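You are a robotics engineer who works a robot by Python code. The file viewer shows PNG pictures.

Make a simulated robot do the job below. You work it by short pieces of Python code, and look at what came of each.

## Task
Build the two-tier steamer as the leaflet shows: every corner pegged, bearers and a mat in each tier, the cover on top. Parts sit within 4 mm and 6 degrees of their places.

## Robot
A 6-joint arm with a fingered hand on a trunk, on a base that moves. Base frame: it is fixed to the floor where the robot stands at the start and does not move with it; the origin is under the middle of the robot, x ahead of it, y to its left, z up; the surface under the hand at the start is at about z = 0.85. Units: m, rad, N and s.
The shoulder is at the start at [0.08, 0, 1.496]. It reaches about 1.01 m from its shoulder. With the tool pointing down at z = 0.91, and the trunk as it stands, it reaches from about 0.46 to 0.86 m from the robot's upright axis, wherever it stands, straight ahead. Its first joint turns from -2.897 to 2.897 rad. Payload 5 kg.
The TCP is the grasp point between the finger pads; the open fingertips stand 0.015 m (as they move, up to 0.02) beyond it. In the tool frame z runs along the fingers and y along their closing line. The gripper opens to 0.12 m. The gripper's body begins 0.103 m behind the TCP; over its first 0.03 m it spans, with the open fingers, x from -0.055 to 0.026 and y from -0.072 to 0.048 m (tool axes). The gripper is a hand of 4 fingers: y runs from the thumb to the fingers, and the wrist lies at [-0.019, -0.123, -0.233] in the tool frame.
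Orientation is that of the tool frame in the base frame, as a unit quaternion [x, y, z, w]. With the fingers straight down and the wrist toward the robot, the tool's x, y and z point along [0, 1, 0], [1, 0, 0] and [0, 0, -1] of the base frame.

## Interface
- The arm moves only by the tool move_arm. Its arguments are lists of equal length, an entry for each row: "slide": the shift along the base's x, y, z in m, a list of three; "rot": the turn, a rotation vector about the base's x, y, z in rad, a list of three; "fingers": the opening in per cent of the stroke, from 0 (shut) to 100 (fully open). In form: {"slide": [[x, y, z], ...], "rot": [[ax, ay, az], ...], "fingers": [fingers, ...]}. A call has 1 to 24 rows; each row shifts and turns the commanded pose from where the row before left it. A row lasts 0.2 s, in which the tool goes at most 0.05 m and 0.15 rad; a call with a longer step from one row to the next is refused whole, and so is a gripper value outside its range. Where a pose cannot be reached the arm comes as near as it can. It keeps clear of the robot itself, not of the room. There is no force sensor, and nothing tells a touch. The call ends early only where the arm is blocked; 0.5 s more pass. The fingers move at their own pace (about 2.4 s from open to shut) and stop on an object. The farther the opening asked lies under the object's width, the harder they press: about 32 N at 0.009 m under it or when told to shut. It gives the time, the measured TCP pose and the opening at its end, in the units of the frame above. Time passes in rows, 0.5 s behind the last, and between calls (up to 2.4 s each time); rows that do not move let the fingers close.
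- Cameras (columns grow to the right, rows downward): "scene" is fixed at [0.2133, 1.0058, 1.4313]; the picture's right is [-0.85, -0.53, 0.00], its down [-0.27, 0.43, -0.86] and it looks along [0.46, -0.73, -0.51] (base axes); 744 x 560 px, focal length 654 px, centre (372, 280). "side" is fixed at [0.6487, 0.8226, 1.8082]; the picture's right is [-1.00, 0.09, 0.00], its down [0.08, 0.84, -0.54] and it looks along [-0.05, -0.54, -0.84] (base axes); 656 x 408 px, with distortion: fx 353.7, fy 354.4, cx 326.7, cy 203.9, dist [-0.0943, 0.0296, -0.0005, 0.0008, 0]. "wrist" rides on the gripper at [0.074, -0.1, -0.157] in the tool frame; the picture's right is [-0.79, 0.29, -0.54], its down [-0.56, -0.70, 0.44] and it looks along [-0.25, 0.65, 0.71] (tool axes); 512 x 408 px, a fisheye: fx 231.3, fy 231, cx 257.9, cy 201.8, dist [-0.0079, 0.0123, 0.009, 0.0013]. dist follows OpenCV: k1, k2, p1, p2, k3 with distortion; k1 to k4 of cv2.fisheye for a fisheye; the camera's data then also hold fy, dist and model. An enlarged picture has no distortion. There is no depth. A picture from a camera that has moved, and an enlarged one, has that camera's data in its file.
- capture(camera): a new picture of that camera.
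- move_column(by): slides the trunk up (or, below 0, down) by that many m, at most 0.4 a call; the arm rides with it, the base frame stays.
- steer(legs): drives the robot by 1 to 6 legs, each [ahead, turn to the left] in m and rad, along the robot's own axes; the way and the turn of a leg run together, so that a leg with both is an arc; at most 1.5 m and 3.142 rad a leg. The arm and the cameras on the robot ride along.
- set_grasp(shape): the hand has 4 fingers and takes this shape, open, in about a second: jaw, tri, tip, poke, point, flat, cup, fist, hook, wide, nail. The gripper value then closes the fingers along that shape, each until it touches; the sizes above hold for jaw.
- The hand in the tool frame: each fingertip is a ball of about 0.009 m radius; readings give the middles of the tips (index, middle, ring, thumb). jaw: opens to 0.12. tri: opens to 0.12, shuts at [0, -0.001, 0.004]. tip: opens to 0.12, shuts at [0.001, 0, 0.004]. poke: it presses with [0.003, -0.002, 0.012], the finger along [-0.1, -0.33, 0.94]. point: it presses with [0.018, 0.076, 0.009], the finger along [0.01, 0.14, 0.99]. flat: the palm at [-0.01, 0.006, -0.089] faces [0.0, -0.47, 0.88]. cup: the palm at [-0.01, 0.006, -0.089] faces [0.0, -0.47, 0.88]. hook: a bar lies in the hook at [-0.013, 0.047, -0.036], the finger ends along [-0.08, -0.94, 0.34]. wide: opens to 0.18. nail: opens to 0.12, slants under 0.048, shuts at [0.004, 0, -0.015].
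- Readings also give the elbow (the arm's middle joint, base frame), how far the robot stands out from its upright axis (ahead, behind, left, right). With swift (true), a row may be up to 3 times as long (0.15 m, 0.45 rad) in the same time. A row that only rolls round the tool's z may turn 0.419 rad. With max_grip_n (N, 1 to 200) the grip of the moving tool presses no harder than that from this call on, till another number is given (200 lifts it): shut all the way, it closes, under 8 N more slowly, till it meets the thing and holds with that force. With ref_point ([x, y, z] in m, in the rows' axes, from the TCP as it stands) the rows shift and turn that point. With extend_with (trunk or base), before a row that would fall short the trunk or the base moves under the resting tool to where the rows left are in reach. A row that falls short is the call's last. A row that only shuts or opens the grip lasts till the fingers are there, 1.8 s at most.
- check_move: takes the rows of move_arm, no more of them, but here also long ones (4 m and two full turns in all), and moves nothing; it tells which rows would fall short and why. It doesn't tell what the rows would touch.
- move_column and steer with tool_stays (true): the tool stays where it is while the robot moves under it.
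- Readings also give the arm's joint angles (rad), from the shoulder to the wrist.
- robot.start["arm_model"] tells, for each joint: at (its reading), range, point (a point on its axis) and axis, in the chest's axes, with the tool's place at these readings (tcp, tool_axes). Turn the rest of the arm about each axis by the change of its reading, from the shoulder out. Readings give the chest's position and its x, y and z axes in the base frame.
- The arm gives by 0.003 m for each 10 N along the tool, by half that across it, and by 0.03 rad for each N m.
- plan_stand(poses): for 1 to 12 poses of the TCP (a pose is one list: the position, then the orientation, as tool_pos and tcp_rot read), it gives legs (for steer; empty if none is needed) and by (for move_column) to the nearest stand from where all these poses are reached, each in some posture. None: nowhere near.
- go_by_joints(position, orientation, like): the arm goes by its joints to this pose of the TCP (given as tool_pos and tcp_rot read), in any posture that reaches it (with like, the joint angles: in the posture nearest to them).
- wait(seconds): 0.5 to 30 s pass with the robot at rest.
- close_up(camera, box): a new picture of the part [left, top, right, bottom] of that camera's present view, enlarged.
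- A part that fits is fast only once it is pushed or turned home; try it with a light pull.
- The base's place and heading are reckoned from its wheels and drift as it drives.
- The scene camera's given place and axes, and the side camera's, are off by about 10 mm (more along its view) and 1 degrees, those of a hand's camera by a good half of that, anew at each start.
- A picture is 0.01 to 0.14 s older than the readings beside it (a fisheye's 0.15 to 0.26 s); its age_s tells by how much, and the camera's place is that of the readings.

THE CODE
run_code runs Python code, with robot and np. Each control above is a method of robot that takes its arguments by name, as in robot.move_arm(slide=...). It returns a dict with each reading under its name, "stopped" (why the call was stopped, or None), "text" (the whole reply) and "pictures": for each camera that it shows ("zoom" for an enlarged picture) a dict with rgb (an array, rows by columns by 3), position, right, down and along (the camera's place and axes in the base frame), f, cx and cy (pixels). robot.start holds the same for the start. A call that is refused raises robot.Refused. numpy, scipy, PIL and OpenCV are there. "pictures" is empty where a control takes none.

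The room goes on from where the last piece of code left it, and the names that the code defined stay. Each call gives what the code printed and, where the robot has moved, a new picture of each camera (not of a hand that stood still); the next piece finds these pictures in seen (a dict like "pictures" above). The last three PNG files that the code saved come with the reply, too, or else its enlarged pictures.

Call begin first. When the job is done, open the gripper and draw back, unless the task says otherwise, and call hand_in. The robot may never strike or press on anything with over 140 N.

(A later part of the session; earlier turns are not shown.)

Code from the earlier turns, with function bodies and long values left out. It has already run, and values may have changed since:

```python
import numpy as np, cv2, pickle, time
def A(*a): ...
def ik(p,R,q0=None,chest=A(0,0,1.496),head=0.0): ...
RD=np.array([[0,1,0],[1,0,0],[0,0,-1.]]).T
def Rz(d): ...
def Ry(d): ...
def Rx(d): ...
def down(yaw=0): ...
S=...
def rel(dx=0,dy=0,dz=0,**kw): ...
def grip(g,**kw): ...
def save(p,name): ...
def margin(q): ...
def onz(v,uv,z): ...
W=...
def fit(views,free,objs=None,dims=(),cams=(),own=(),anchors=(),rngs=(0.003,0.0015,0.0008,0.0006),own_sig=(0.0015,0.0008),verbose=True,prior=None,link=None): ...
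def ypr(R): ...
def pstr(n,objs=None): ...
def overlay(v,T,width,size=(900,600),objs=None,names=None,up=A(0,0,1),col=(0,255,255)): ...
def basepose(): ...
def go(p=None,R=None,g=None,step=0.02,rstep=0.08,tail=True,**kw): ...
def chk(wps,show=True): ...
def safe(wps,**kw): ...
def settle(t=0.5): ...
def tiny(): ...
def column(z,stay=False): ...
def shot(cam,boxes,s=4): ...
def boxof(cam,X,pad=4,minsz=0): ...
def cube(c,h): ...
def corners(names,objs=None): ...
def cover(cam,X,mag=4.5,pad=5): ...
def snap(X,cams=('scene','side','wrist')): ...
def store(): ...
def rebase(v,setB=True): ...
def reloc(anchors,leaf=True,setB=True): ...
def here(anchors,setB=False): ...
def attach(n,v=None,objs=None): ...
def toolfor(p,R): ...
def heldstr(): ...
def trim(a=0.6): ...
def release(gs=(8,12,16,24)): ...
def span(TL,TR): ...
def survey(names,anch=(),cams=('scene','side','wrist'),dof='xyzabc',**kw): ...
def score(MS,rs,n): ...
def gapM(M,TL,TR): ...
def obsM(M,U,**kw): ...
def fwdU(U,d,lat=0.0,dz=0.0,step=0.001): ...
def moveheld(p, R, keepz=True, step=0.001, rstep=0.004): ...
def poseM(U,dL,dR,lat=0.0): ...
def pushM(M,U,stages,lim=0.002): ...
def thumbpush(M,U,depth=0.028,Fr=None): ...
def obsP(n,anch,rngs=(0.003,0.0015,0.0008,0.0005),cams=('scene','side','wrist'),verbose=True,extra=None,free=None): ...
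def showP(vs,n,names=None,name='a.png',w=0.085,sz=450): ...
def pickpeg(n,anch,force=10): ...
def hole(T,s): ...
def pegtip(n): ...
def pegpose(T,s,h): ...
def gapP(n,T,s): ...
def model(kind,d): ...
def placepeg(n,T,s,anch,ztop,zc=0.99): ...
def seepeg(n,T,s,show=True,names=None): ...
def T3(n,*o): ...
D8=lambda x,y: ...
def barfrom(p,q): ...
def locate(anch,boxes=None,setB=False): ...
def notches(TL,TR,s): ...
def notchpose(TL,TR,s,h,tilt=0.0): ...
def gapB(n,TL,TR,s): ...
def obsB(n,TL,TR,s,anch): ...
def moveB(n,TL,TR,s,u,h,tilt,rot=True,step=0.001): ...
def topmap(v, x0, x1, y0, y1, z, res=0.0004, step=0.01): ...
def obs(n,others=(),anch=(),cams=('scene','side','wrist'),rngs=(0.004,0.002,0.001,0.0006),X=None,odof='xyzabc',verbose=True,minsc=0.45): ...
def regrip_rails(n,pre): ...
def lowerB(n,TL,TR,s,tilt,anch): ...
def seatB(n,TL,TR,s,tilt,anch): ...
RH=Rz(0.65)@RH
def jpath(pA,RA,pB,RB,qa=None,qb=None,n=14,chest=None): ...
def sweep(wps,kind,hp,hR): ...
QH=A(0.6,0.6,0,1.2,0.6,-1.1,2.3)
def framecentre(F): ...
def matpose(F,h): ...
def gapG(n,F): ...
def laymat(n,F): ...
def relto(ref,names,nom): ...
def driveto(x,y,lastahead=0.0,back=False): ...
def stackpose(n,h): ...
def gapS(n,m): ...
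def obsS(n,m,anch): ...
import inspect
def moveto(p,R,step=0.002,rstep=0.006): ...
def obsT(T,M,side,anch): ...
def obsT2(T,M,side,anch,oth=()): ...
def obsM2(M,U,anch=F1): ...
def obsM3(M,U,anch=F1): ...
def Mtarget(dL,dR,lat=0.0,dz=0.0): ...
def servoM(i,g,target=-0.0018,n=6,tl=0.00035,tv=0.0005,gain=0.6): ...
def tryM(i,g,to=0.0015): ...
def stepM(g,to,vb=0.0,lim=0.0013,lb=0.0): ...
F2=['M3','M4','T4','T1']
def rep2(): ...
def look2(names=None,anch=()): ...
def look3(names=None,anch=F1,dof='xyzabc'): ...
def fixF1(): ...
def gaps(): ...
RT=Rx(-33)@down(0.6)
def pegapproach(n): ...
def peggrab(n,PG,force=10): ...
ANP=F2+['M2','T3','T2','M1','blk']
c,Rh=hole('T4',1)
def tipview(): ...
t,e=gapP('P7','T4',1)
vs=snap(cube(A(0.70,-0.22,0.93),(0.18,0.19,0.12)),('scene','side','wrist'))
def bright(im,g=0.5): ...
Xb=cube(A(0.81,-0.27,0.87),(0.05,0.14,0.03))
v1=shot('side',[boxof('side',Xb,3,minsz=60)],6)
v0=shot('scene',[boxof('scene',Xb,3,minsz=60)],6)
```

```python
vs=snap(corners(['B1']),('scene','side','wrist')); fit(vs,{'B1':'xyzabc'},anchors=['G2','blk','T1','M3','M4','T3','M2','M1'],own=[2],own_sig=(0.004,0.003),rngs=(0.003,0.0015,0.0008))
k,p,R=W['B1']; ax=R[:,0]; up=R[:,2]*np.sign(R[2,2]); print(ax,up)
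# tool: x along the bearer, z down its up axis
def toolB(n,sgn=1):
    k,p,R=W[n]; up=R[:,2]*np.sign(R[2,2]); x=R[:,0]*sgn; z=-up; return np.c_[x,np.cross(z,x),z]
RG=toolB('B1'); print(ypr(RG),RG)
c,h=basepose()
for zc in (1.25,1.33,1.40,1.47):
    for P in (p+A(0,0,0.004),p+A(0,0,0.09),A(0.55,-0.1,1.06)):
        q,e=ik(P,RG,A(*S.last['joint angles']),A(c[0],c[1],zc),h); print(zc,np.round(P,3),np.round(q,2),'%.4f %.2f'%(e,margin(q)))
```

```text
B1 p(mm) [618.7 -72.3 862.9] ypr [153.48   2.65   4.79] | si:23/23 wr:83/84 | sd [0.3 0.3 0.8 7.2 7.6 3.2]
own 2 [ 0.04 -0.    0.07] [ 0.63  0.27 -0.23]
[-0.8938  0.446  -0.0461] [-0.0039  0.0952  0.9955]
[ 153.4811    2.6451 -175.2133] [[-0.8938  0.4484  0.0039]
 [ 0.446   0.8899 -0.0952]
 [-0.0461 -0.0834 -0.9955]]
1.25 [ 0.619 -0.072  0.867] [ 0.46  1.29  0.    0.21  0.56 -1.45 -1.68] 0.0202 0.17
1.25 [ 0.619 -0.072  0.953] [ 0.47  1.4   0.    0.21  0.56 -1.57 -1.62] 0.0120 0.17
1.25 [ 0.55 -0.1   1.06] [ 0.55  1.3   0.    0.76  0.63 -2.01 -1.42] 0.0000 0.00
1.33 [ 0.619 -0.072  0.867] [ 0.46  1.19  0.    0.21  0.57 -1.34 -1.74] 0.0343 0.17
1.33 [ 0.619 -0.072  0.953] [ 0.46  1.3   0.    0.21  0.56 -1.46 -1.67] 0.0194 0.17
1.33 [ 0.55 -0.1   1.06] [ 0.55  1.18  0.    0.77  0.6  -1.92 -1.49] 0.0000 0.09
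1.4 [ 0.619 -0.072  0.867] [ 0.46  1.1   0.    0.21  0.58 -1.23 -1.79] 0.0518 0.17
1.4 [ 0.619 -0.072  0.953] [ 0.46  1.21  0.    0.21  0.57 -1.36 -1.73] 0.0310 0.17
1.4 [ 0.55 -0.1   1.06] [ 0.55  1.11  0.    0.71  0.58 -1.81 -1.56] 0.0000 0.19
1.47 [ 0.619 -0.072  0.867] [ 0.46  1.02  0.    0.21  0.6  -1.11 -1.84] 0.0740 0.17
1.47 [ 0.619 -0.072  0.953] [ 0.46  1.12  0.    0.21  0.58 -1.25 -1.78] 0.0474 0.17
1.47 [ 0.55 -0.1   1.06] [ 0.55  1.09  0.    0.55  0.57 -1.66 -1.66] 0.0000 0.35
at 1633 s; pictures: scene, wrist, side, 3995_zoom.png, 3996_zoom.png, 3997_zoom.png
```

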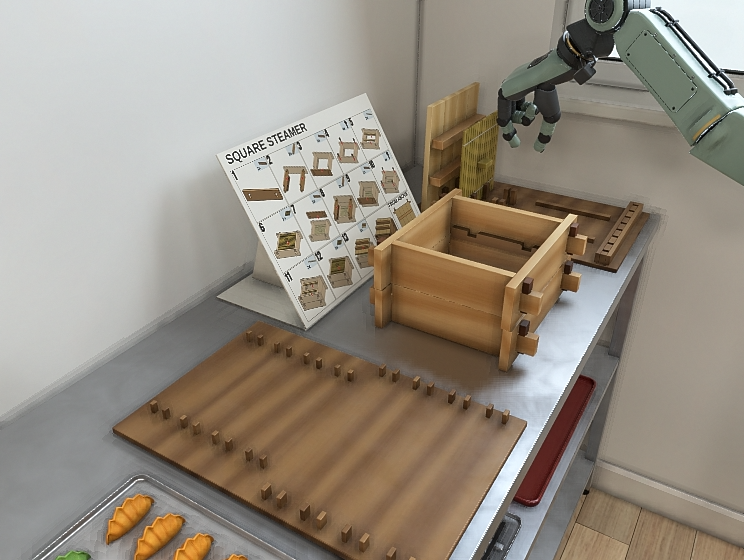

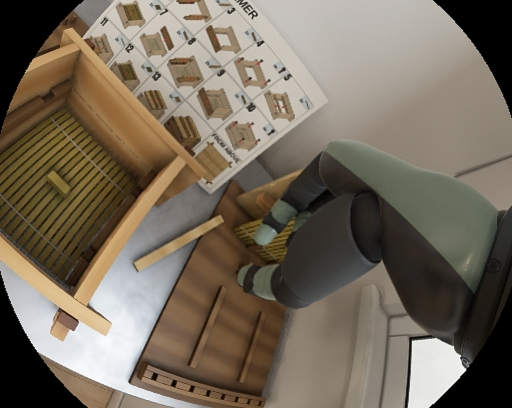

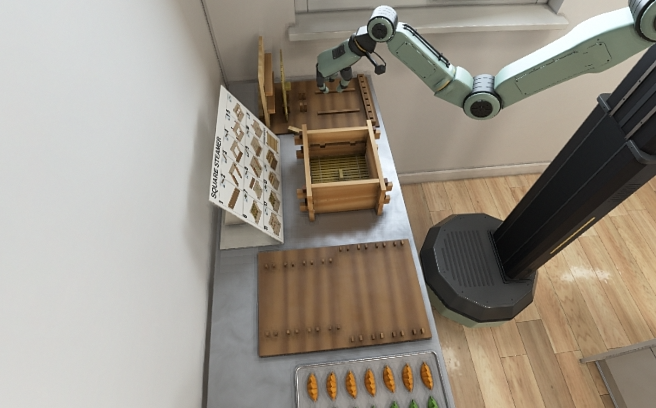

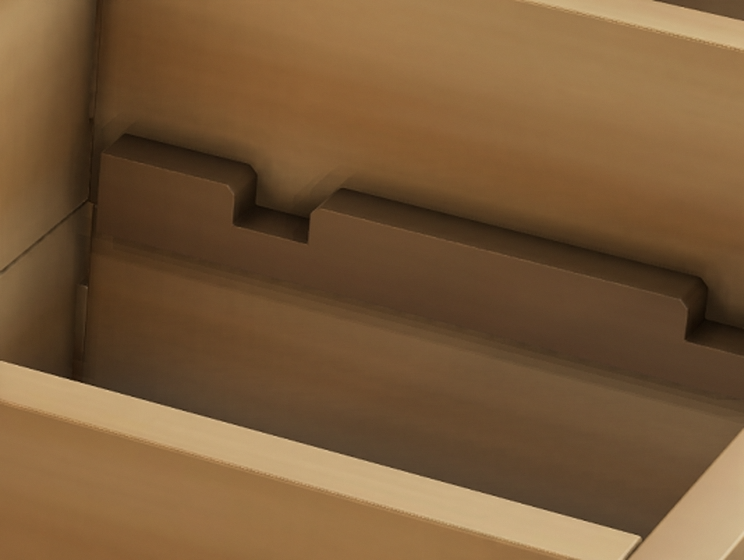

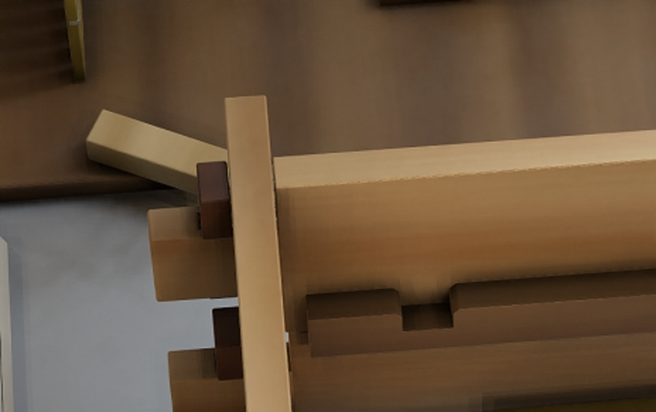

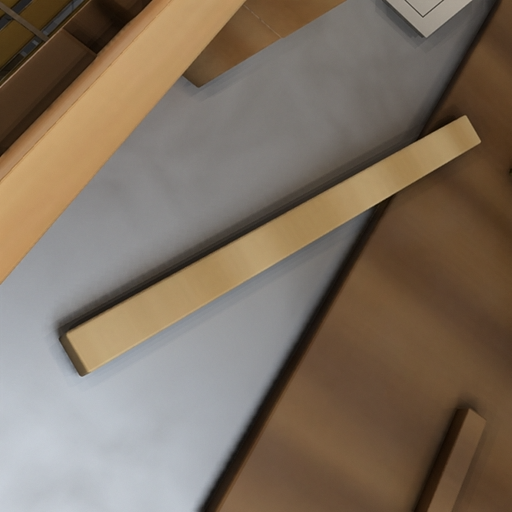

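```python
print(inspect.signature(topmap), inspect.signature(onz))
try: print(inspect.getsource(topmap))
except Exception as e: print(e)
vr=shot('side',cover('side',cube(A(0.59,0.52,0.865),(0.25,0.17,0.02)),4.5),5); vr0=shot('scene',cover('scene',cube(A(0.59,0.52,0.865),(0.25,0.17,0.02)),3),4)
tiny()
```

```text
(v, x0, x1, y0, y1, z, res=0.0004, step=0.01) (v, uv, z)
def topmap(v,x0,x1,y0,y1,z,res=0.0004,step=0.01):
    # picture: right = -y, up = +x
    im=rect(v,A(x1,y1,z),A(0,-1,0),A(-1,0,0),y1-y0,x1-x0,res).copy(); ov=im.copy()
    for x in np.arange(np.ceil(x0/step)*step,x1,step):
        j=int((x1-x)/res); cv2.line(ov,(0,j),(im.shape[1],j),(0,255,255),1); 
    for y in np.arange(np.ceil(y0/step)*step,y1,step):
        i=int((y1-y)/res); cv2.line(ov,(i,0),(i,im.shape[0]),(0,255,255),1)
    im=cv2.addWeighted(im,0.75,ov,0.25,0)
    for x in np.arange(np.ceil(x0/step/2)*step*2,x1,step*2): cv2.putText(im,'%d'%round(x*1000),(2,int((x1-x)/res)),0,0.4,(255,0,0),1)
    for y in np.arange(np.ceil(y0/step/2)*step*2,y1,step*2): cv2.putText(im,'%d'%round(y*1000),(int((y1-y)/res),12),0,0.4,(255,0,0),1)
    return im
at 1633 s; pictures: t.png
```

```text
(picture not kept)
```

```python
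a=topmap(vr,0.35,0.83,0.36,0.68,0.874,res=0.0006,step=0.02); b=topmap(vr0,0.35,0.83,0.36,0.68,0.874,res=0.0006,step=0.02)
save(bright(np.hstack([a,b]),0.7),'a.png')
```

```text
at 1633 s; pictures: a.png
```

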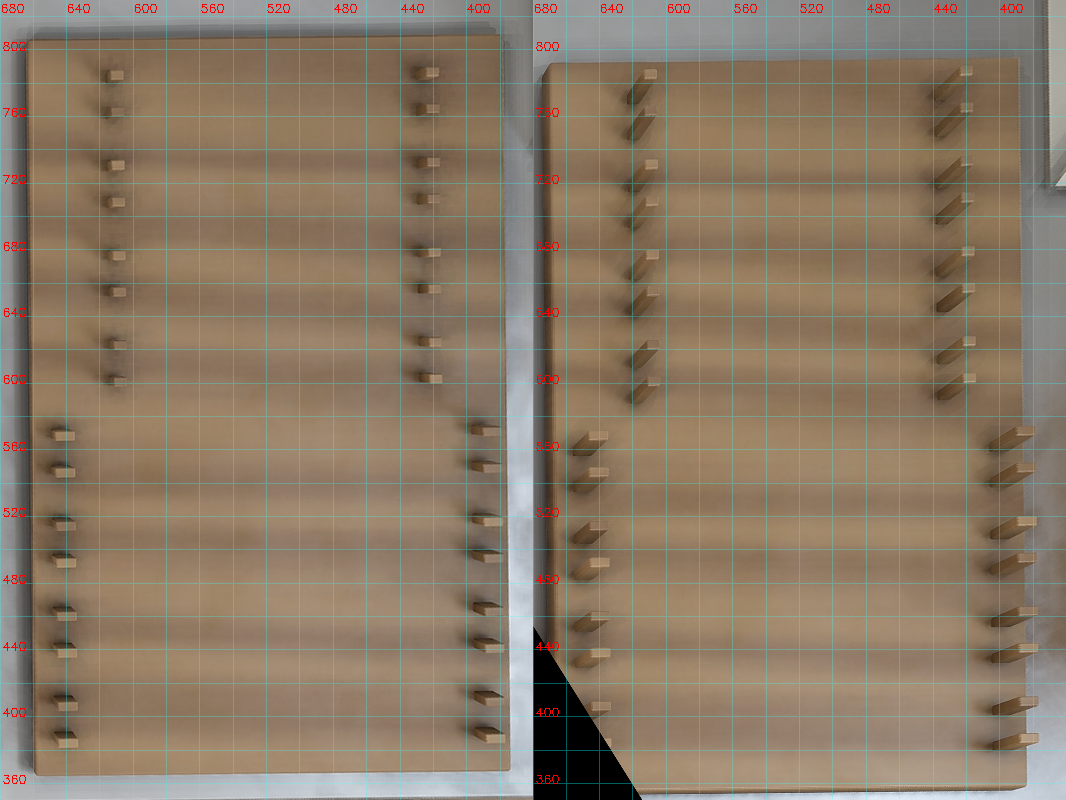

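```python
print(RH,QH, pstr('G2'),pstr('C'),W['C'][2])
RGB1=toolB('B1')
poses={'B1':((0.619,-0.072,0.867),RGB1,None),'B3':((0.813,-0.285,0.872),down(2),None),'rail':((0.50,-0.24,0.88),down(0),None),
'nF':((0.592,0.133,0.94),Ry(-9)@down(0),None),'nN':((0.492,0.133,0.94),Ry(8)@down(0),None),'nNh':((0.492,0.133,1.02),Ry(8)@down(0),None),
'G2':((0.693,-0.246,0.953),RH,QH),'G2u':((0.693,-0.246,1.0),RH,QH),'C':((0.762,-0.245,0.975),RH,QH),'Cu':((0.762,-0.245,1.025),RH,QH),
'pkG':((0.47,0.512,0.88),down(0),None),'pkC':((0.69,0.515,0.905),down(0),None),'top':((0.543,0.133,1.08),down(0),None)}
def best(P,R,q0,bx,by,hd=0.0):
    b=(-9,0)
    for z in (1.56,1.48,1.40,1.32,1.25,1.18):
        q,e=ik(A(*P),R,q0 if q0 is not None else A(0,0.3,0,1.4,0,-1.3,0),A(bx,by,z),hd)
        m=min(margin(q),q[1]+0.27,(q[3]-0.3)*0.6) if e<1e-3 else -e
        if m>b[0]: b=(m,z)
    return b
print(list(poses))
for bx,by in ((-0.10,0.21),(-0.05,0.21),(-0.1,0.1),(-0.05,0.1),(0.0,0.1),(-0.1,0.03),(-0.05,0.03),(0.0,0.03)):
    print(bx,by,' '.join('%.2f@%.2f'%best(*poses[k],bx,by) for k in poses))
print(S.last['trunk travel left (down, up)'],S.last['stands out'])
```

```text
[[ 0.0113  0.      0.9999]
 [-0.9999  0.      0.0113]
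 [ 0.     -1.      0.    ]] [ 0.6  0.6  0.   1.2  0.6 -1.1  2.3] G2 p(mm) [ 711.6 -246.   953.3] ypr [ 33.44 -89.96 -32.85] C p(mm) [ 780.7 -245.3  975.4] ypr [ 175.69  -88.78 -175.05] [[-0.0213 -0.0111 -0.9997]
 [ 0.0016  0.9999 -0.0112]
 [ 0.9998 -0.0018 -0.0213]]
['B1', 'B3', 'rail', 'nF', 'nN', 'nNh', 'G2', 'G2u', 'C', 'Cu', 'pkG', 'pkC', 'top']
-0.1 0.21 0.24@1.25 -0.11@1.18 0.51@1.32 0.55@1.40 0.44@1.48 0.44@1.56 0.52@1.18 0.53@1.25 0.36@1.18 0.38@1.18 0.51@1.40 0.54@1.25 0.52@1.56
-0.05 0.21 0.24@1.40 -0.07@1.18 0.58@1.40 0.44@1.32 0.33@1.48 0.33@1.56 0.59@1.25 0.59@1.32 0.50@1.18 0.50@1.25 0.42@1.40 0.57@1.32 0.41@1.56
-0.1 0.1 0.30@1.40 -0.06@1.18 0.61@1.40 0.53@1.40 0.42@1.48 0.42@1.56 0.52@1.40 0.54@1.40 0.48@1.32 0.44@1.40 0.58@1.40 0.35@1.18 0.50@1.56
-0.05 0.1 0.34@1.40 -0.02@1.18 0.57@1.48 0.44@1.32 0.30@1.48 0.30@1.56 0.63@1.40 0.58@1.48 0.51@1.40 0.51@1.40 0.58@1.48 0.49@1.25 0.38@1.56
0.0 0.1 0.44@1.48 0.16@1.18 0.50@1.56 0.30@1.32 0.22@1.40 0.22@1.48 0.59@1.40 0.58@1.48 0.58@1.40 0.58@1.48 0.52@1.56 0.56@1.32 0.27@1.56
-0.1 0.03 0.41@1.40 -0.03@1.18 0.58@1.40 0.54@1.40 0.43@1.48 0.43@1.56 0.48@1.48 0.53@1.48 0.45@1.40 0.43@1.48 0.56@1.40 -0.01@1.25 0.51@1.56
-0.05 0.03 0.43@1.48 0.08@1.18 0.49@1.40 0.44@1.32 0.32@1.48 0.32@1.56 0.58@1.48 0.54@1.48 0.48@1.48 0.48@1.48 0.55@1.40 0.33@1.18 0.40@1.56
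0.0 0.03 0.45@1.48 0.38@1.18 0.40@1.40 0.33@1.32 0.22@1.40 0.22@1.48 0.50@1.56 0.48@1.56 0.58@1.48 0.54@1.56 0.58@1.48 0.46@1.25 0.29@1.56
[-0.749, 0.091] [0.782, 0.296, 0.338, 0.338]
at 1633 s; pictures: none, as the robot has not moved
```

```python
safe([((0.50,0.0,1.10),down(0)),((0.39,0.18,1.10),down(-2))])
column(1.50,stay=True)
driveto(0.0,0.03,lastahead=0.168,back=True)
print(S.p,ypr(S.R))
```

```text
t=1637.6 p [0.3901 0.1801 1.1022] err mm [0.1 0.1 2.2] rot err deg [ 0.01  0.32 -0.17] w 0.023 
column 1.497 t=1638.7 p [0.3914 0.1792 1.1011] err mm [ 1.4 -0.8  1.1] rot err deg [ 0.01  0.32 -0.17] w 0.023 
[[ 0.     1.619]
 [-0.179  0.   ]
 [ 0.    -1.577]
 [ 0.168  0.   ]]
drive [0.0108, 0.0219, -0.052] None tool [ 0.5721 -0.0229  1.0998]
(array([0.0154, 0.0131, 1.4972]), -0.05731244879338778)
[ 0.5721 -0.0229  1.0998] [  87.0239    0.0073 -179.676 ]
at 1651 s; pictures: scene, wrist, side
```

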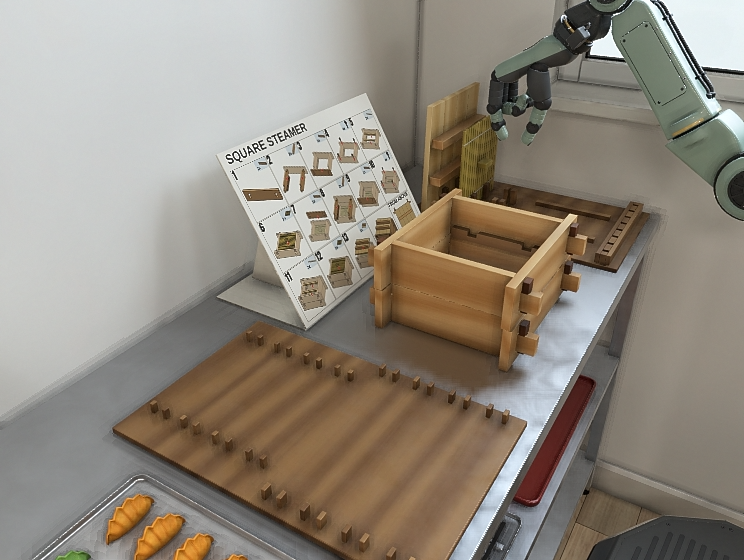

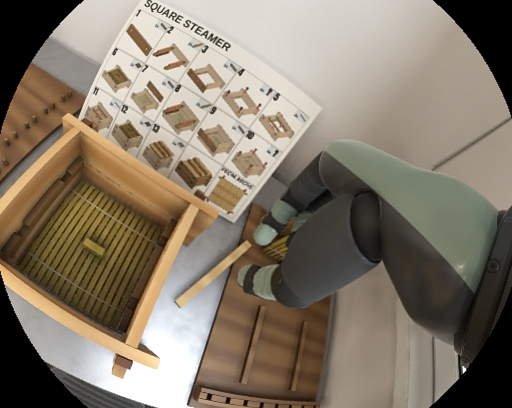

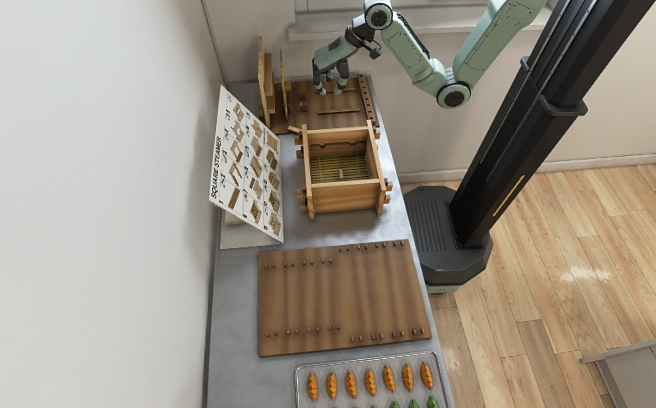

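```python
safe([((0.55,0.20,1.09),down(0))])
v=reloc(F2+['M1','T2']); print(basepose()); print(S.p)
c,h=basepose()
print(' '.join('%s %.2f@%.2f'%((k,)+best(*poses[k],c[0],c[1],h)) for k in poses)); store(); tiny()
```

```text
t=1655.1 p [0.5482 0.1988 1.0906] err mm [-1.8 -1.2  0.6] rot err deg [-0.  -0.  -0.3] w 0.023 
leaflet matches 308 [-0.09 -0.06 -0.6 ] [-5.3 -4.2 -0.8]
M3 p(mm) [648.1 133.9 954.4] ypr [89.94  0.03  0.09] | wr:89/151 | sd []
M4 p(mm) [438.3 132.9 954.2] ypr [89.95  0.   -0.12] | wr:14/20 | sd []
T4 p(mm) [543.3 238.5 954.3] ypr [-179.7     0.04   -0.07] | wr:65/96 | sd []
T1 p(mm) [542.8  28.4 954.4] ypr [ 0.37 -0.07  0.22] | wr:14/50 | sd []
M1 p(mm) [647.5 134.1 884.3] ypr [90.42  0.    0.  ] | wr:45/85 | sd []
T2 p(mm) [541.3 238.4 884.3] ypr [-179.43    0.      0.  ] | wr:14/51 | sd []
own 0 [-0.06  0.2  -0.73] [-3.88 -3.86  0.  ]
true-cmd [-7.22 -6.63  1.42] [ 0.05  0.2  -1.1 ]
BT -1.114795360549519 [-0.0056 -0.0051  0.    ]
(array([0.0058, 0.015 , 1.4981]), -0.07007942820666603)
[0.5428 0.1934 1.0914]
B1 0.45@1.48 B3 0.44@1.18 rail 0.36@1.40 nF 0.33@1.32 nN 0.21@1.40 nNh 0.21@1.48 G2 0.46@1.56 G2u 0.43@1.56 C 0.54@1.48 Cu 0.58@1.56 pkG 0.54@1.48 pkC 0.42@1.25 top 0.29@1.56
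at 1656 s; pictures: scene, wrist, side, t.png
```

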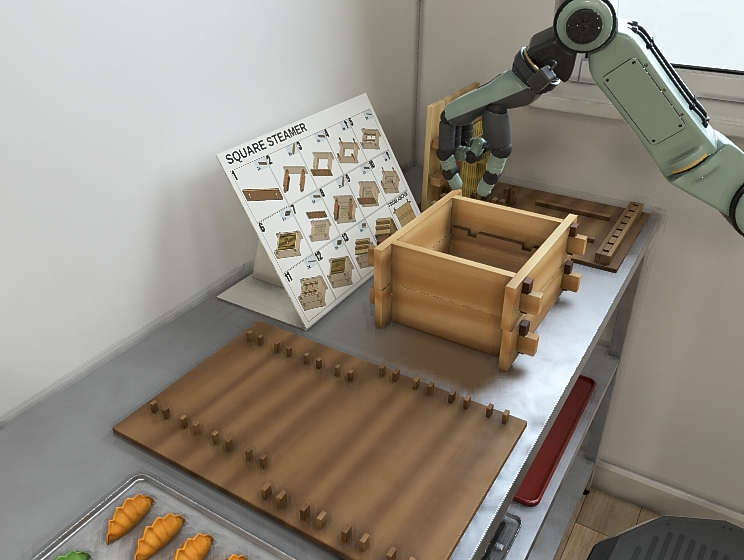

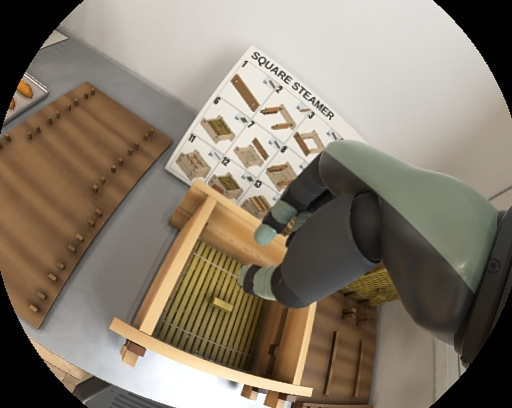

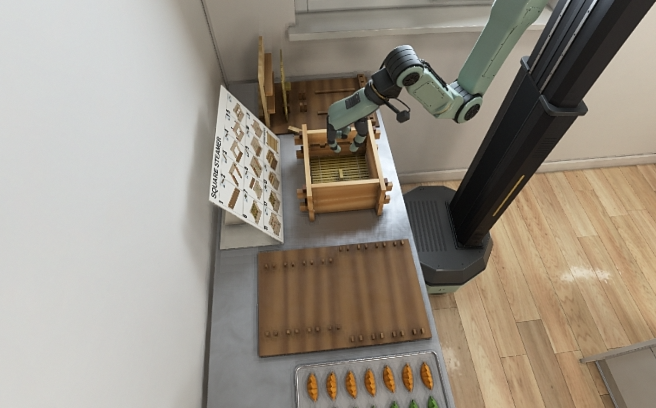

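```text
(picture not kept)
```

```python
column(1.46,stay=True); grip(24,quiet=True)
RG=Rz(63.5)@Ry(-3)@RD; print(RG[:,2])
p=W['B1'][1]; PG=p+A(0,0,0.0045)
wps=[((0.58,-0.02,1.09),down(15)),((0.605,-0.10,1.06),RG),(PG+A(-0.005,-0.012,0.06),RG)]
assert chk(wps+[(PG,RG)])
safe(wps,step=0.012)
vs=snap(corners(['B1','M1','T3']),('side','wrist')); fit(vs,{'B1':'xyzabc'},anchors=['T1','M3','M4','T3','M2','M1'],own=[1],own_sig=(0.004,0.003),rngs=(0.004,0.002,0.001,0.0006)); rebase(vs[1],False)
save(np.hstack([overlay(vs[0],A(0.62,-0.06,0.92),0.25,(500,500),names=['B1'])['rgb'],overlay(vs[1],W['B1'][1],0.25,(500,500),names=['B1'])['rgb']]),'a.png')
```

```text
column 1.460 t=1656.8 p [0.5431 0.1933 1.0907] err mm [ 0.3 -0.1 -0.7] rot err deg [-0.06 -0.2   0.06] w 0.023 
[ 0.0234  0.0468 -0.9986]
every row is in reach
 t=1667.4 p [ 0.6144 -0.0792  0.9269] err mm [ 0.7  5.2 -0.5] rot err deg [ 0.   -0.24 -1.  ] w 0.026 
B1 p(mm) [619.  -72.5 861.8] ypr [153.59   3.46   5.21] | si:20/24 wr:47/71 | sd [0.2 0.3 0.5 8.2 7.3 3.7]
own 1 [-0.06 -0.16 -0.01] [-1.3   0.01 -0.42]
true-cmd [-1.57  4.85  0.14] [ 0.05 -0.47 -1.15]
at 1668 s; pictures: scene, wrist, side, a.png
```

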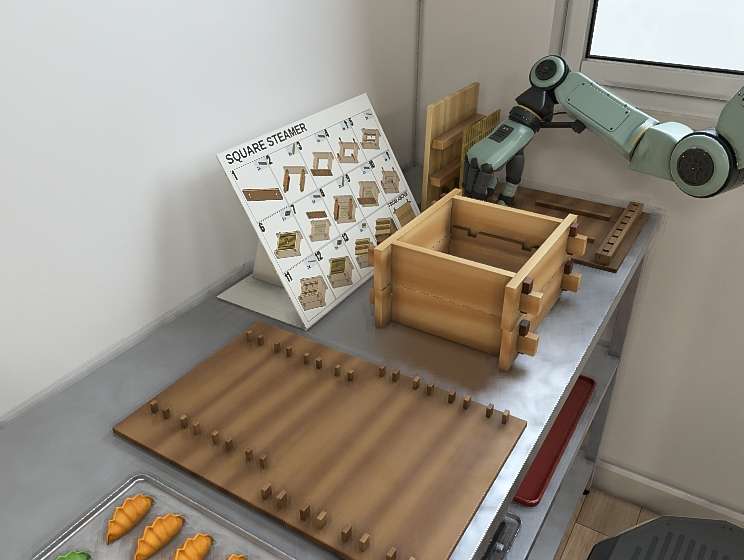

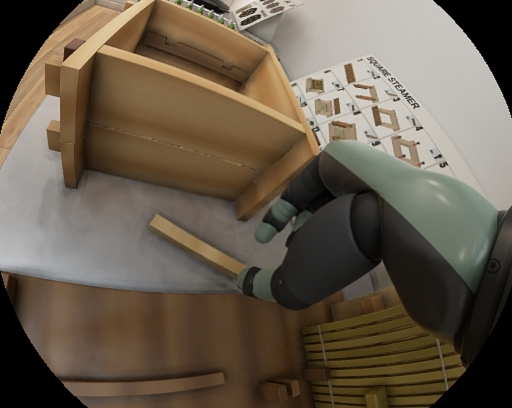

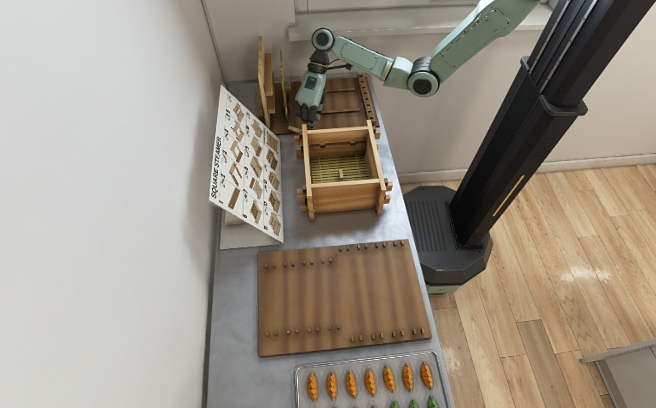

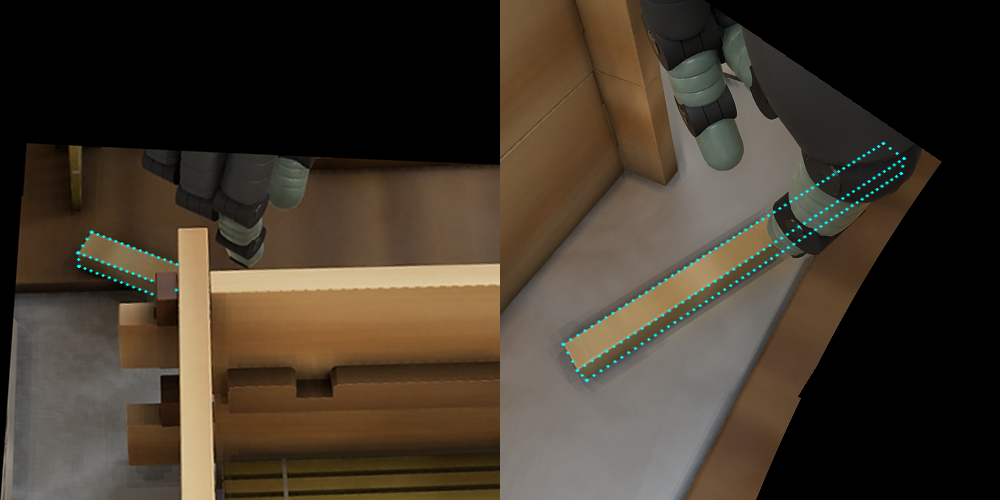

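```python
p=W['B1'][1]; PG=A(p[0],p[1],0.8665)-RG@A(0.001,0,0)
go(PG+A(0,0,0.018),RG,step=0.004,rstep=0.01)
here(['B1','T1','M4','T3','M2','M1'])
go(PG,RG,step=0.002,rstep=0.01)
grip(0,max_grip_n=10,quiet=True); r=settle(); print(r['grip_width'],r['fingertips'][0],r['fingertips'][3]); attach('B1')
go(S.p+A(0,-0.003,0.02),step=0.002,tail=False); go(S.p+A(-0.015,-0.03,0.025),step=0.005)
vs=obs('B1',anch=['T1','M4','T3','M2','M1','M3','G2'],rngs=(0.005,0.002,0.001,0.0006))
save(np.hstack([overlay(v,W['B1'][1],0.25,(450,450),names=['B1'])['rgb'] for v in vs]),'a.png')
```

```text
t=1671.0 p [ 0.6213 -0.0739  0.8834] err mm [ 1.4 -0.9 -1.1] rot err deg [-0.12  0.24 -0.04] w 0.026 
true-cmd [-0.03 -0.94 -0.49] [-0.21  0.18 -0.11]
 t=1674.2 p [ 0.6232 -0.0713  0.8662] err mm [ 3.4  1.7 -0.3] rot err deg [ 0.02 -0.15 -0.16] w 0.027 
0.0115 [0.0021, 0.0115, 0.0054] [-0.0001, -0.0169, 0.0034]
 t=1678.7 p [ 0.6234 -0.0748  0.8864] err mm [ 3.5  1.2 -0.1] rot err deg [ 0.38 -0.12  0.07] w 0.0114 
 t=1681.7 p [ 0.607  -0.1055  0.9116] err mm [2.1 0.5 0.1] rot err deg [ 0.38 -0.12  0.07] w 0.0114 
B1 p(mm) [ 602.7 -105.5  907.4] ypr [155.01   3.24   3.11] | sc:9/11 si:51/76 wr:49/76 | sd [0.1 0.1 0.1 7.4 3.8 1.5]
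own 2 [-0.   -0.14 -0.03] [-2.17 -0.83 -0.35]
B1 in tool [ 2.5 -1.6  4.1], rot [ 6.32 -3.11 -1.67] | true-cmd [0.68 0.67 0.11] [ 0.18 -0.23 -0.16]
at 1682 s; pictures: scene, wrist, side, a.png
```

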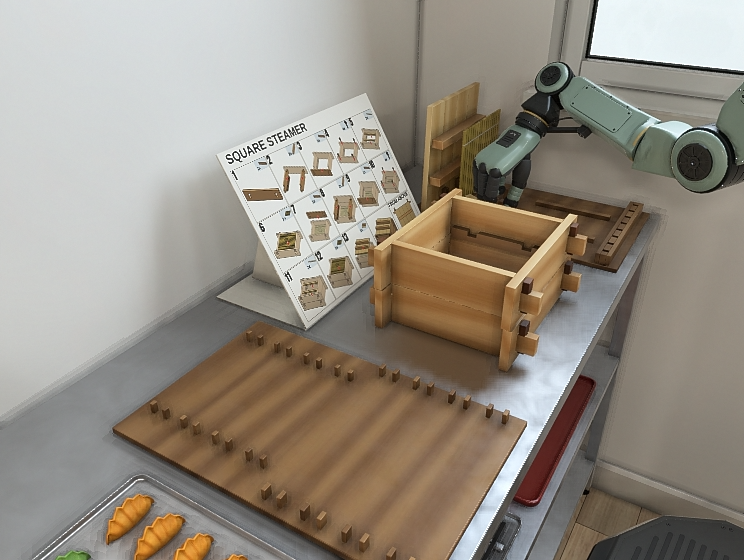

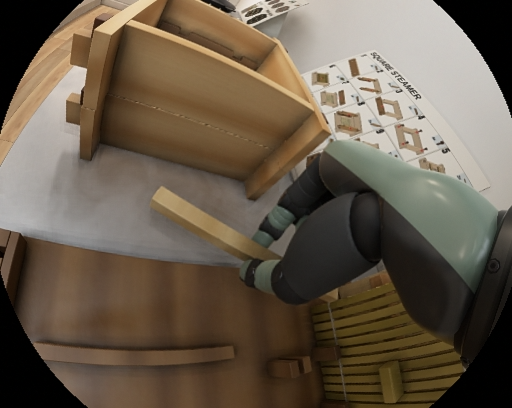

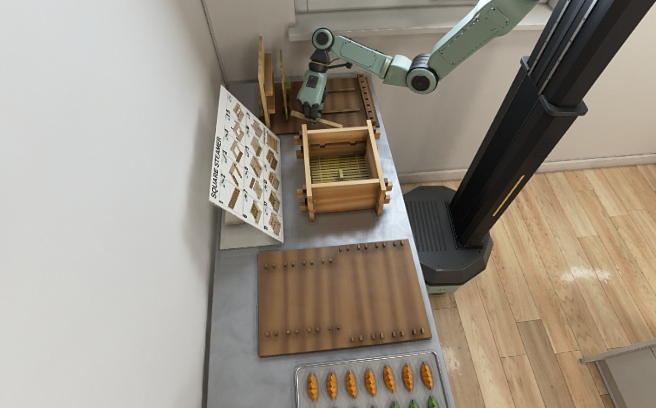

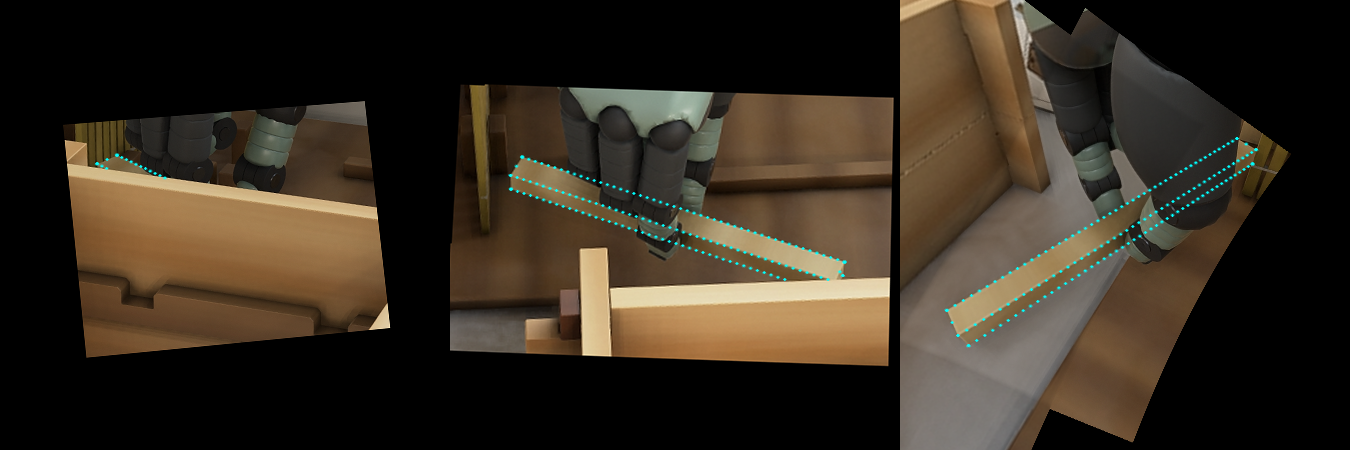

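```python
ANB=F2+['M1','T2']
p,R=notchpose('T4','T1',1,0.085,-9)
if (S.R@S.held[2])[:,0]@R[:,0]<0: print('flip needed')
tp,tR=toolfor(p,R); print(tp,tR[:,2],ypr(tR))
wps=[((0.585,-0.11,1.0),S.R),((0.57,-0.06,1.05),down(30)),((0.58,0.06,1.05),tR),(tp,tR)]
print(chk(wps+[(tp-A(0,0,0.085),tR)]))
```

```text
[0.5932 0.131  1.0242] [ 0.2649  0.0518 -0.9629] [ 88.8574  -3.3903 164.7025]
every row is in reach
True
at 1682 s; pictures: scene, wrist, side
```

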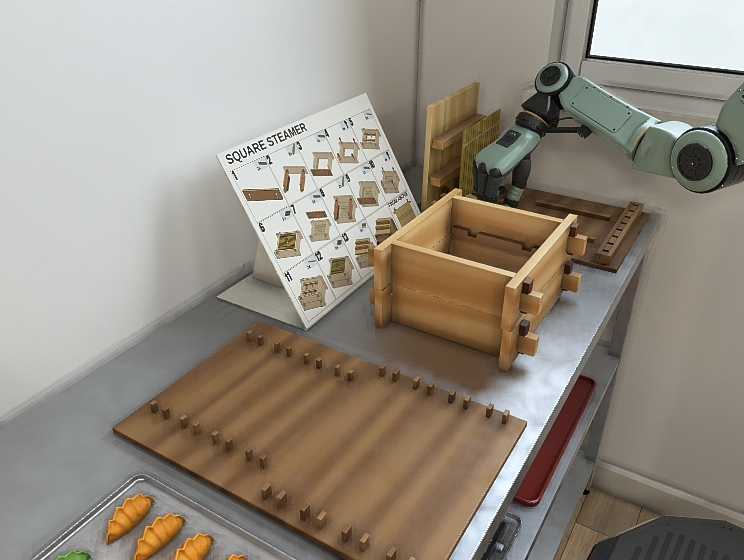

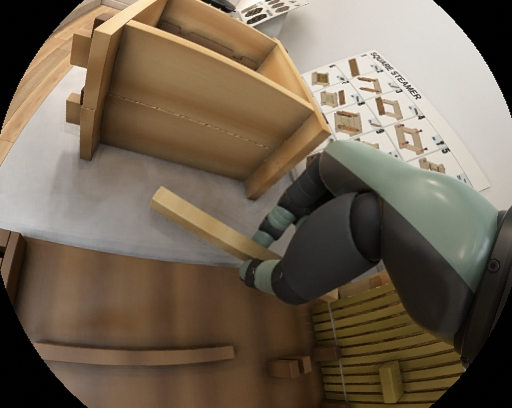

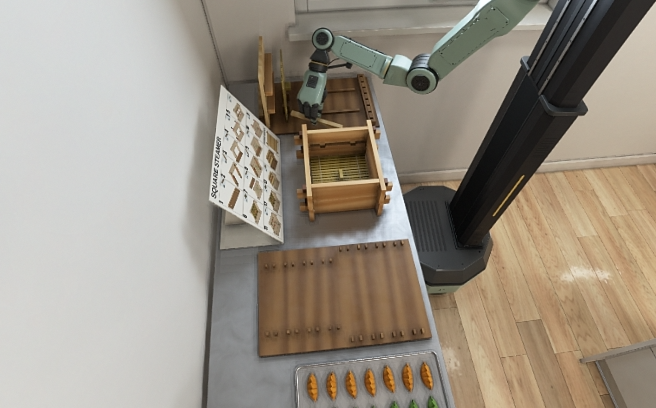

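```python
c,h=basepose()
for zc in (1.25,1.32,1.40,1.48,1.55):
    o=[]
    for P in (tp,tp-A(0,0,0.085)):
        q,e=ik(P,tR,A(0,0.3,0,1.4,0,-1.3,0),A(c[0],c[1],zc),h); o.append((np.round(q,2),round(e,4),round(margin(q),2)))
    print(zc,o)
safe(wps[:3],step=0.01,rstep=0.04)
column(1.42,stay=True)
go(tp,tR,step=0.005)
vs,g=obsB('B1','T4','T1',1,ANB); tiny()
```

```text
1.25 [(array([-0.35,  0.44,  0.  ,  2.42, -0.22, -1.95,  0.15]), 0.0, np.float64(0.05)), (array([-0.35,  0.23,  0.  ,  2.36, -0.2 , -1.68,  0.21]), 0.0, np.float64(0.21))]
1.32 [(array([-0.35,  0.26,  0.  ,  2.37, -0.2 , -1.73,  0.2 ]), 0.0, np.float64(0.19)), (array([-0.35,  0.08,  0.  ,  2.27, -0.2 , -1.46,  0.26]), 0.0, np.float64(0.3))]
1.4 [(array([-0.35,  0.09,  0.  ,  2.28, -0.2 , -1.47,  0.25]), 0.0, np.float64(0.29)), (array([-0.35, -0.03,  0.  ,  2.13, -0.22, -1.21,  0.31]), 0.0, np.float64(0.44))]
1.48 [(array([-0.35, -0.02,  0.  ,  2.14, -0.21, -1.22,  0.31]), 0.0, np.float64(0.43)), (array([-0.35, -0.08,  0.  ,  1.94, -0.24, -0.97,  0.37]), 0.0, np.float64(0.62))]
1.55 [(array([-0.35, -0.08,  0.  ,  1.98, -0.24, -1.02,  0.36]), 0.0, np.float64(0.59)), (array([-0.35, -0.1 ,  0.  ,  1.75, -0.29, -0.77,  0.44]), 0.0, np.float64(0.82))]
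 t=1691.9 p [0.582  0.0606 1.0494] err mm [ 2.   0.6 -0.6] rot err deg [ 0.21 -0.09  0.59] w 0.0114 
column 1.419 t=1693.1 p [0.5819 0.06   1.0505] err mm [1.9 0.  0.5] rot err deg [ 0.21 -0.09  0.59] w 0.0114 
 t=1697.4 p [0.5964 0.1311 1.0225] err mm [ 3.2  0.2 -1.7] rot err deg [ 0.21 -0.09  0.59] w 0.0115 
    B1 in tool [ 2.1 -1.4  4.4], rot [ 4.78 -3.42 -2.36] dev [ 0.7  0.  -1. ]
B1: left end x -0.75 h 83.35 | right end x 2.71 h 84.27 | along -0.36 | tilt -10.6
at 1698 s; pictures: scene, wrist, side, t.png
```

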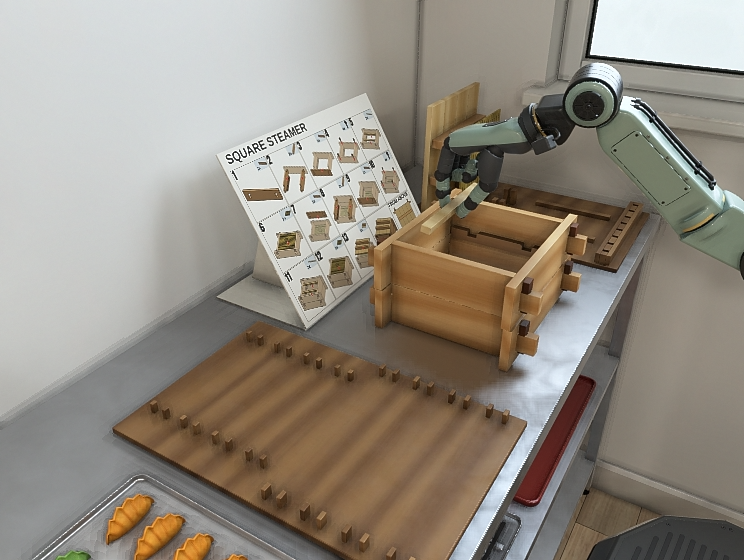

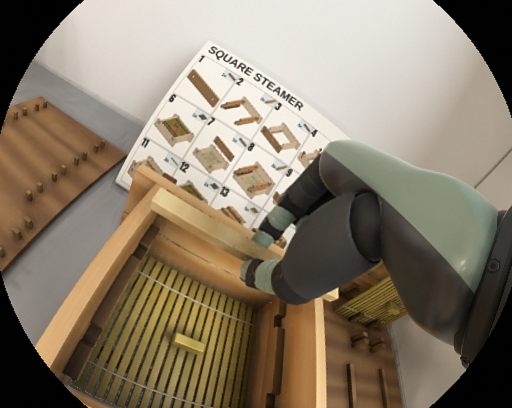

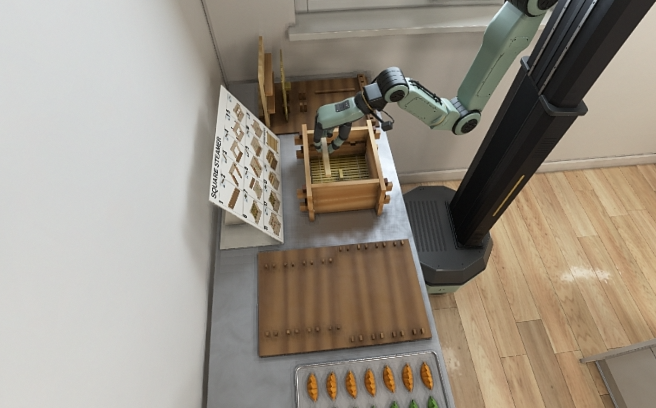

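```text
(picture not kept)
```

```python
trim(0.6); moveB('B1','T4','T1',1,0.0015,0.068,-9,step=0.002); vs,g=obsB('B1','T4','T1',1,ANB)
vs,g=lowerB('B1','T4','T1',1,-9,ANB); tiny()
```

```text
multifit 0.53
B1 p(mm) [ 594.5  133.7 1002.4] ypr [87.82 -0.7  -9.64] | sc:40/57 si:32/51 wr:20/80 | sd [0.1 0.3 0.2 2.7 8.4 2.2]
own 2 [0.05 0.07 0.05] [ 0.05 -1.15 -0.7 ]
    B1 in tool [ 2.4 -1.6  4.4], rot [ 4.22 -3.14 -0.65] dev [ 0.4 -0.4 -0.5]
B1: left end x 4.97 h 68.58 | right end x -1.44 h 66.36 | along -0.03 | tilt -9.7
    B1 in tool [ 2.4 -1.3  4.5], rot [ 4.2  -3.31 -1.56] dev [ 0.2  1.1 -0.9]
B1: left end x 0.73 h 62.65 | right end x 3.32 h 63.44 | along 1.13 | tilt -9.0
    B1 in tool [ 2.4 -1.3  4.5], rot [ 4.24 -3.36 -1.54] dev [ 0.5 -0.8 -1.2]
B1: left end x 1.59 h 62.24 | right end x 2.47 h 63.21 | along -0.79 | tilt -8.9
    B1 in tool [ 2.3 -1.3  4.5], rot [ 4.08 -3.31 -1.56] dev [-0.8 -0.4 -0.6]
B1: left end x 0.98 h 63.03 | right end x 0.40 h 63.89 | along -0.51 | tilt -9.1
    B1 in tool [ 4.5 -1.3  4.6], rot [ 4.13 -3.35 -1.57] dev [ 0.1 -0.9 -0. ]
B1: left end x 1.95 h 49.46 | right end x 1.40 h 50.48 | along 1.28 | tilt -9.1
    B1 in tool [ 2.1 -1.4  4.3], rot [ 4.29 -3.27 -1.64] dev [0.7 1.  0.9]
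B1: left end x 2.18 h 14.71 | right end x 1.93 h 15.37 | along -1.36 | tilt -8.9
    B1 in tool [ 2.3 -1.4  4.4], rot [ 4.41 -3.27 -1.66] dev [-0.4  0.4 -0.3]
B1: left end x 1.27 h 11.96 | right end x 1.12 h 10.47 | along 0.58 | tilt -8.9
at 1714 s; pictures: scene, wrist, side, t.png
```

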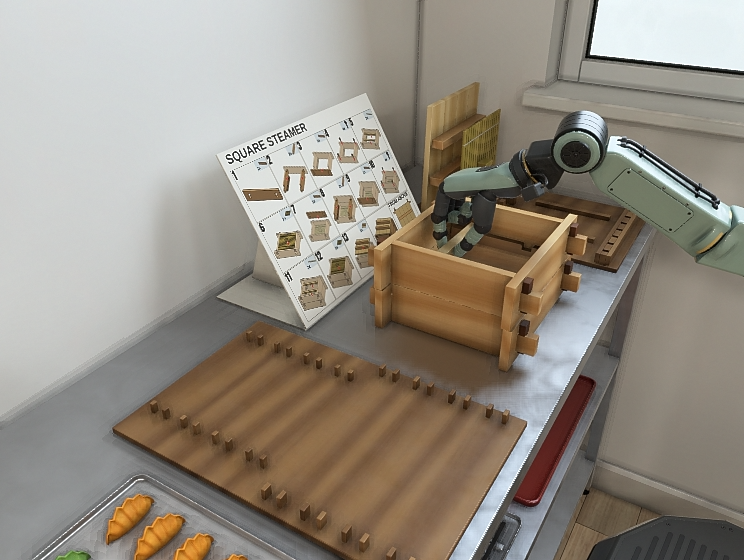

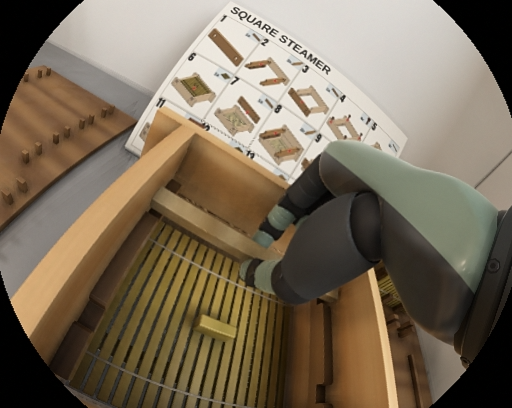

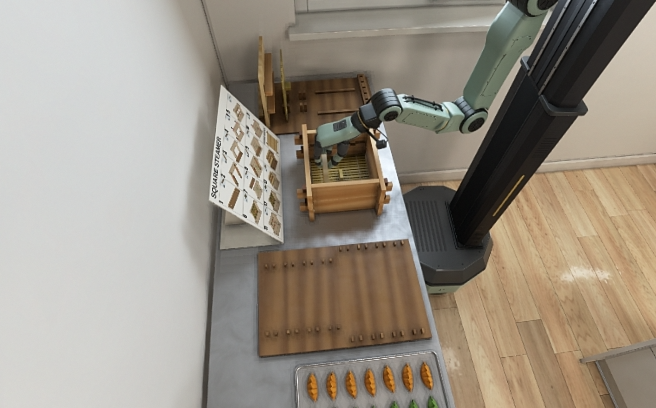

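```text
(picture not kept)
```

```python
vs,g=seatB('B1','T4','T1',1,-9,ANB); tiny()
```

```text
B1 in tool [ 2.4 -1.4  4.2], rot [ 4.67 -3.54 -1.95] dev [-0.4  0.8  0.2]
B1: left end x -1.56 h 9.00 | right end x -0.96 h 8.54 | along 0.96 | tilt -8.7
    B1 in tool [ 1.9 -1.2  4.4], rot [ 4.51 -3.21 -1.92] dev [ 0.2  0.3 -0.2]
B1: left end x -0.47 h 4.41 | right end x 0.26 h 2.81 | along -0.24 | tilt -8.8
at 1718 s; pictures: scene, wrist, side, t.png
```

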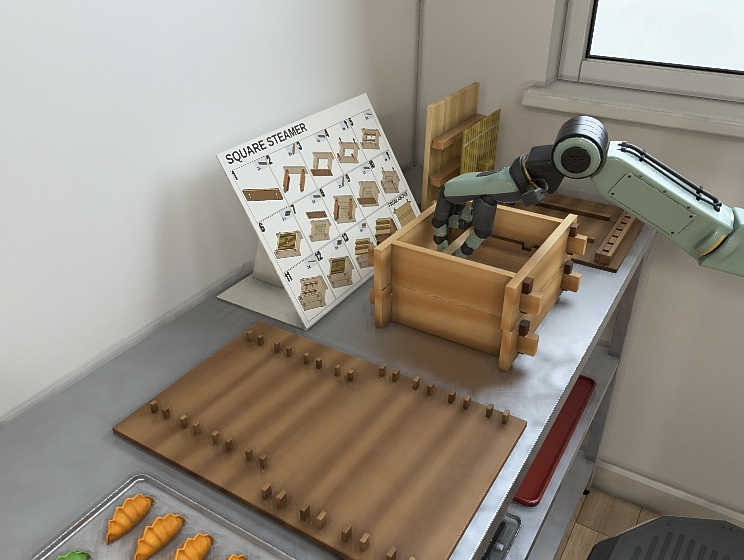

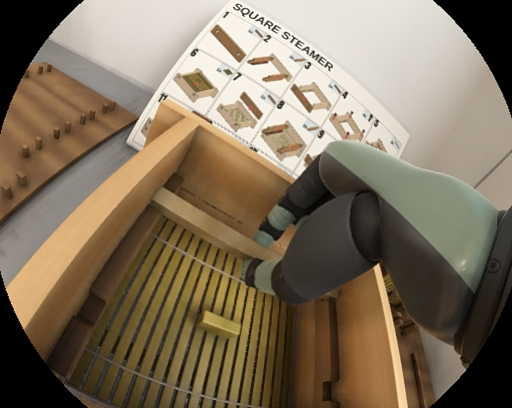

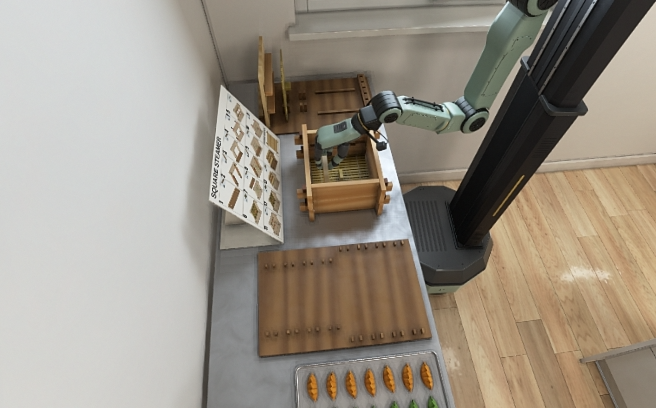

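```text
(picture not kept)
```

```python
go(S.p+A(0,0,-0.0015),step=0.001,tail=False,quiet=True)
release((13,17,19)); rel(dz=0.016,step=0.003,tail=False); go(S.p+A(-0.03,0,0.025),step=0.005,tail=False); go(S.p+A(-0.02,0,0.06),step=0.008)
W['B1']=['B',*notchpose('T4','T1',1,0)] if W['B1'][0]=='B' else [W['B1'][0],*notchpose('T4','T1',1,0)]
vs=survey(['B1'],anch=ANB); gapB('B1','T4','T1',1); store()
save(np.hstack([overlay(v,W['B1'][1],0.26,(450,450),names=['B1'])['rgb'] for v in vs]),'a.png')
```

```text
open 0.0205 [[0.0009, 0.0199, 0.0045], [-0.0122, -0.0044, -0.056], [-0.0342, -0.008, -0.0658], [0.0, -0.0202, 0.0031]]
 t=1722.7 p [0.5941 0.1331 0.9588] err mm [1.5 2.  1.1] rot err deg [ 0.57 -0.07 -0.15] w 0.0205 
 t=1725.1 p [0.5634 0.132  0.9836] err mm [0.8 0.9 0.9] rot err deg [ 0.57 -0.07 -0.15] w 0.0205 
 t=1728.2 p [0.5448 0.1318 1.0445] err mm [2.2 0.8 1.8] rot err deg [ 0.55 -0.07  0.01] w 0.0205 
B1 p(mm) [592.8 134.2 935.1] ypr [89.86  0.04 -1.3 ] | sc:40/42 si:52/65 wr:51/77 | sd [0.1 0.4 0.2 3.1 7.4 1.7]
own 2 [-0.06  0.23  0.08] [-1.77  0.03  0.29]
true-cmd [-0.78 -0.25  1.49] [ 0.36  0.14 -0.16]
B1: left end x 0.02 h 0.15 | right end x 0.08 h 0.27 | along 0.42 | tilt -1.3
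at 1729 s; pictures: scene, wrist, side, a.png
```

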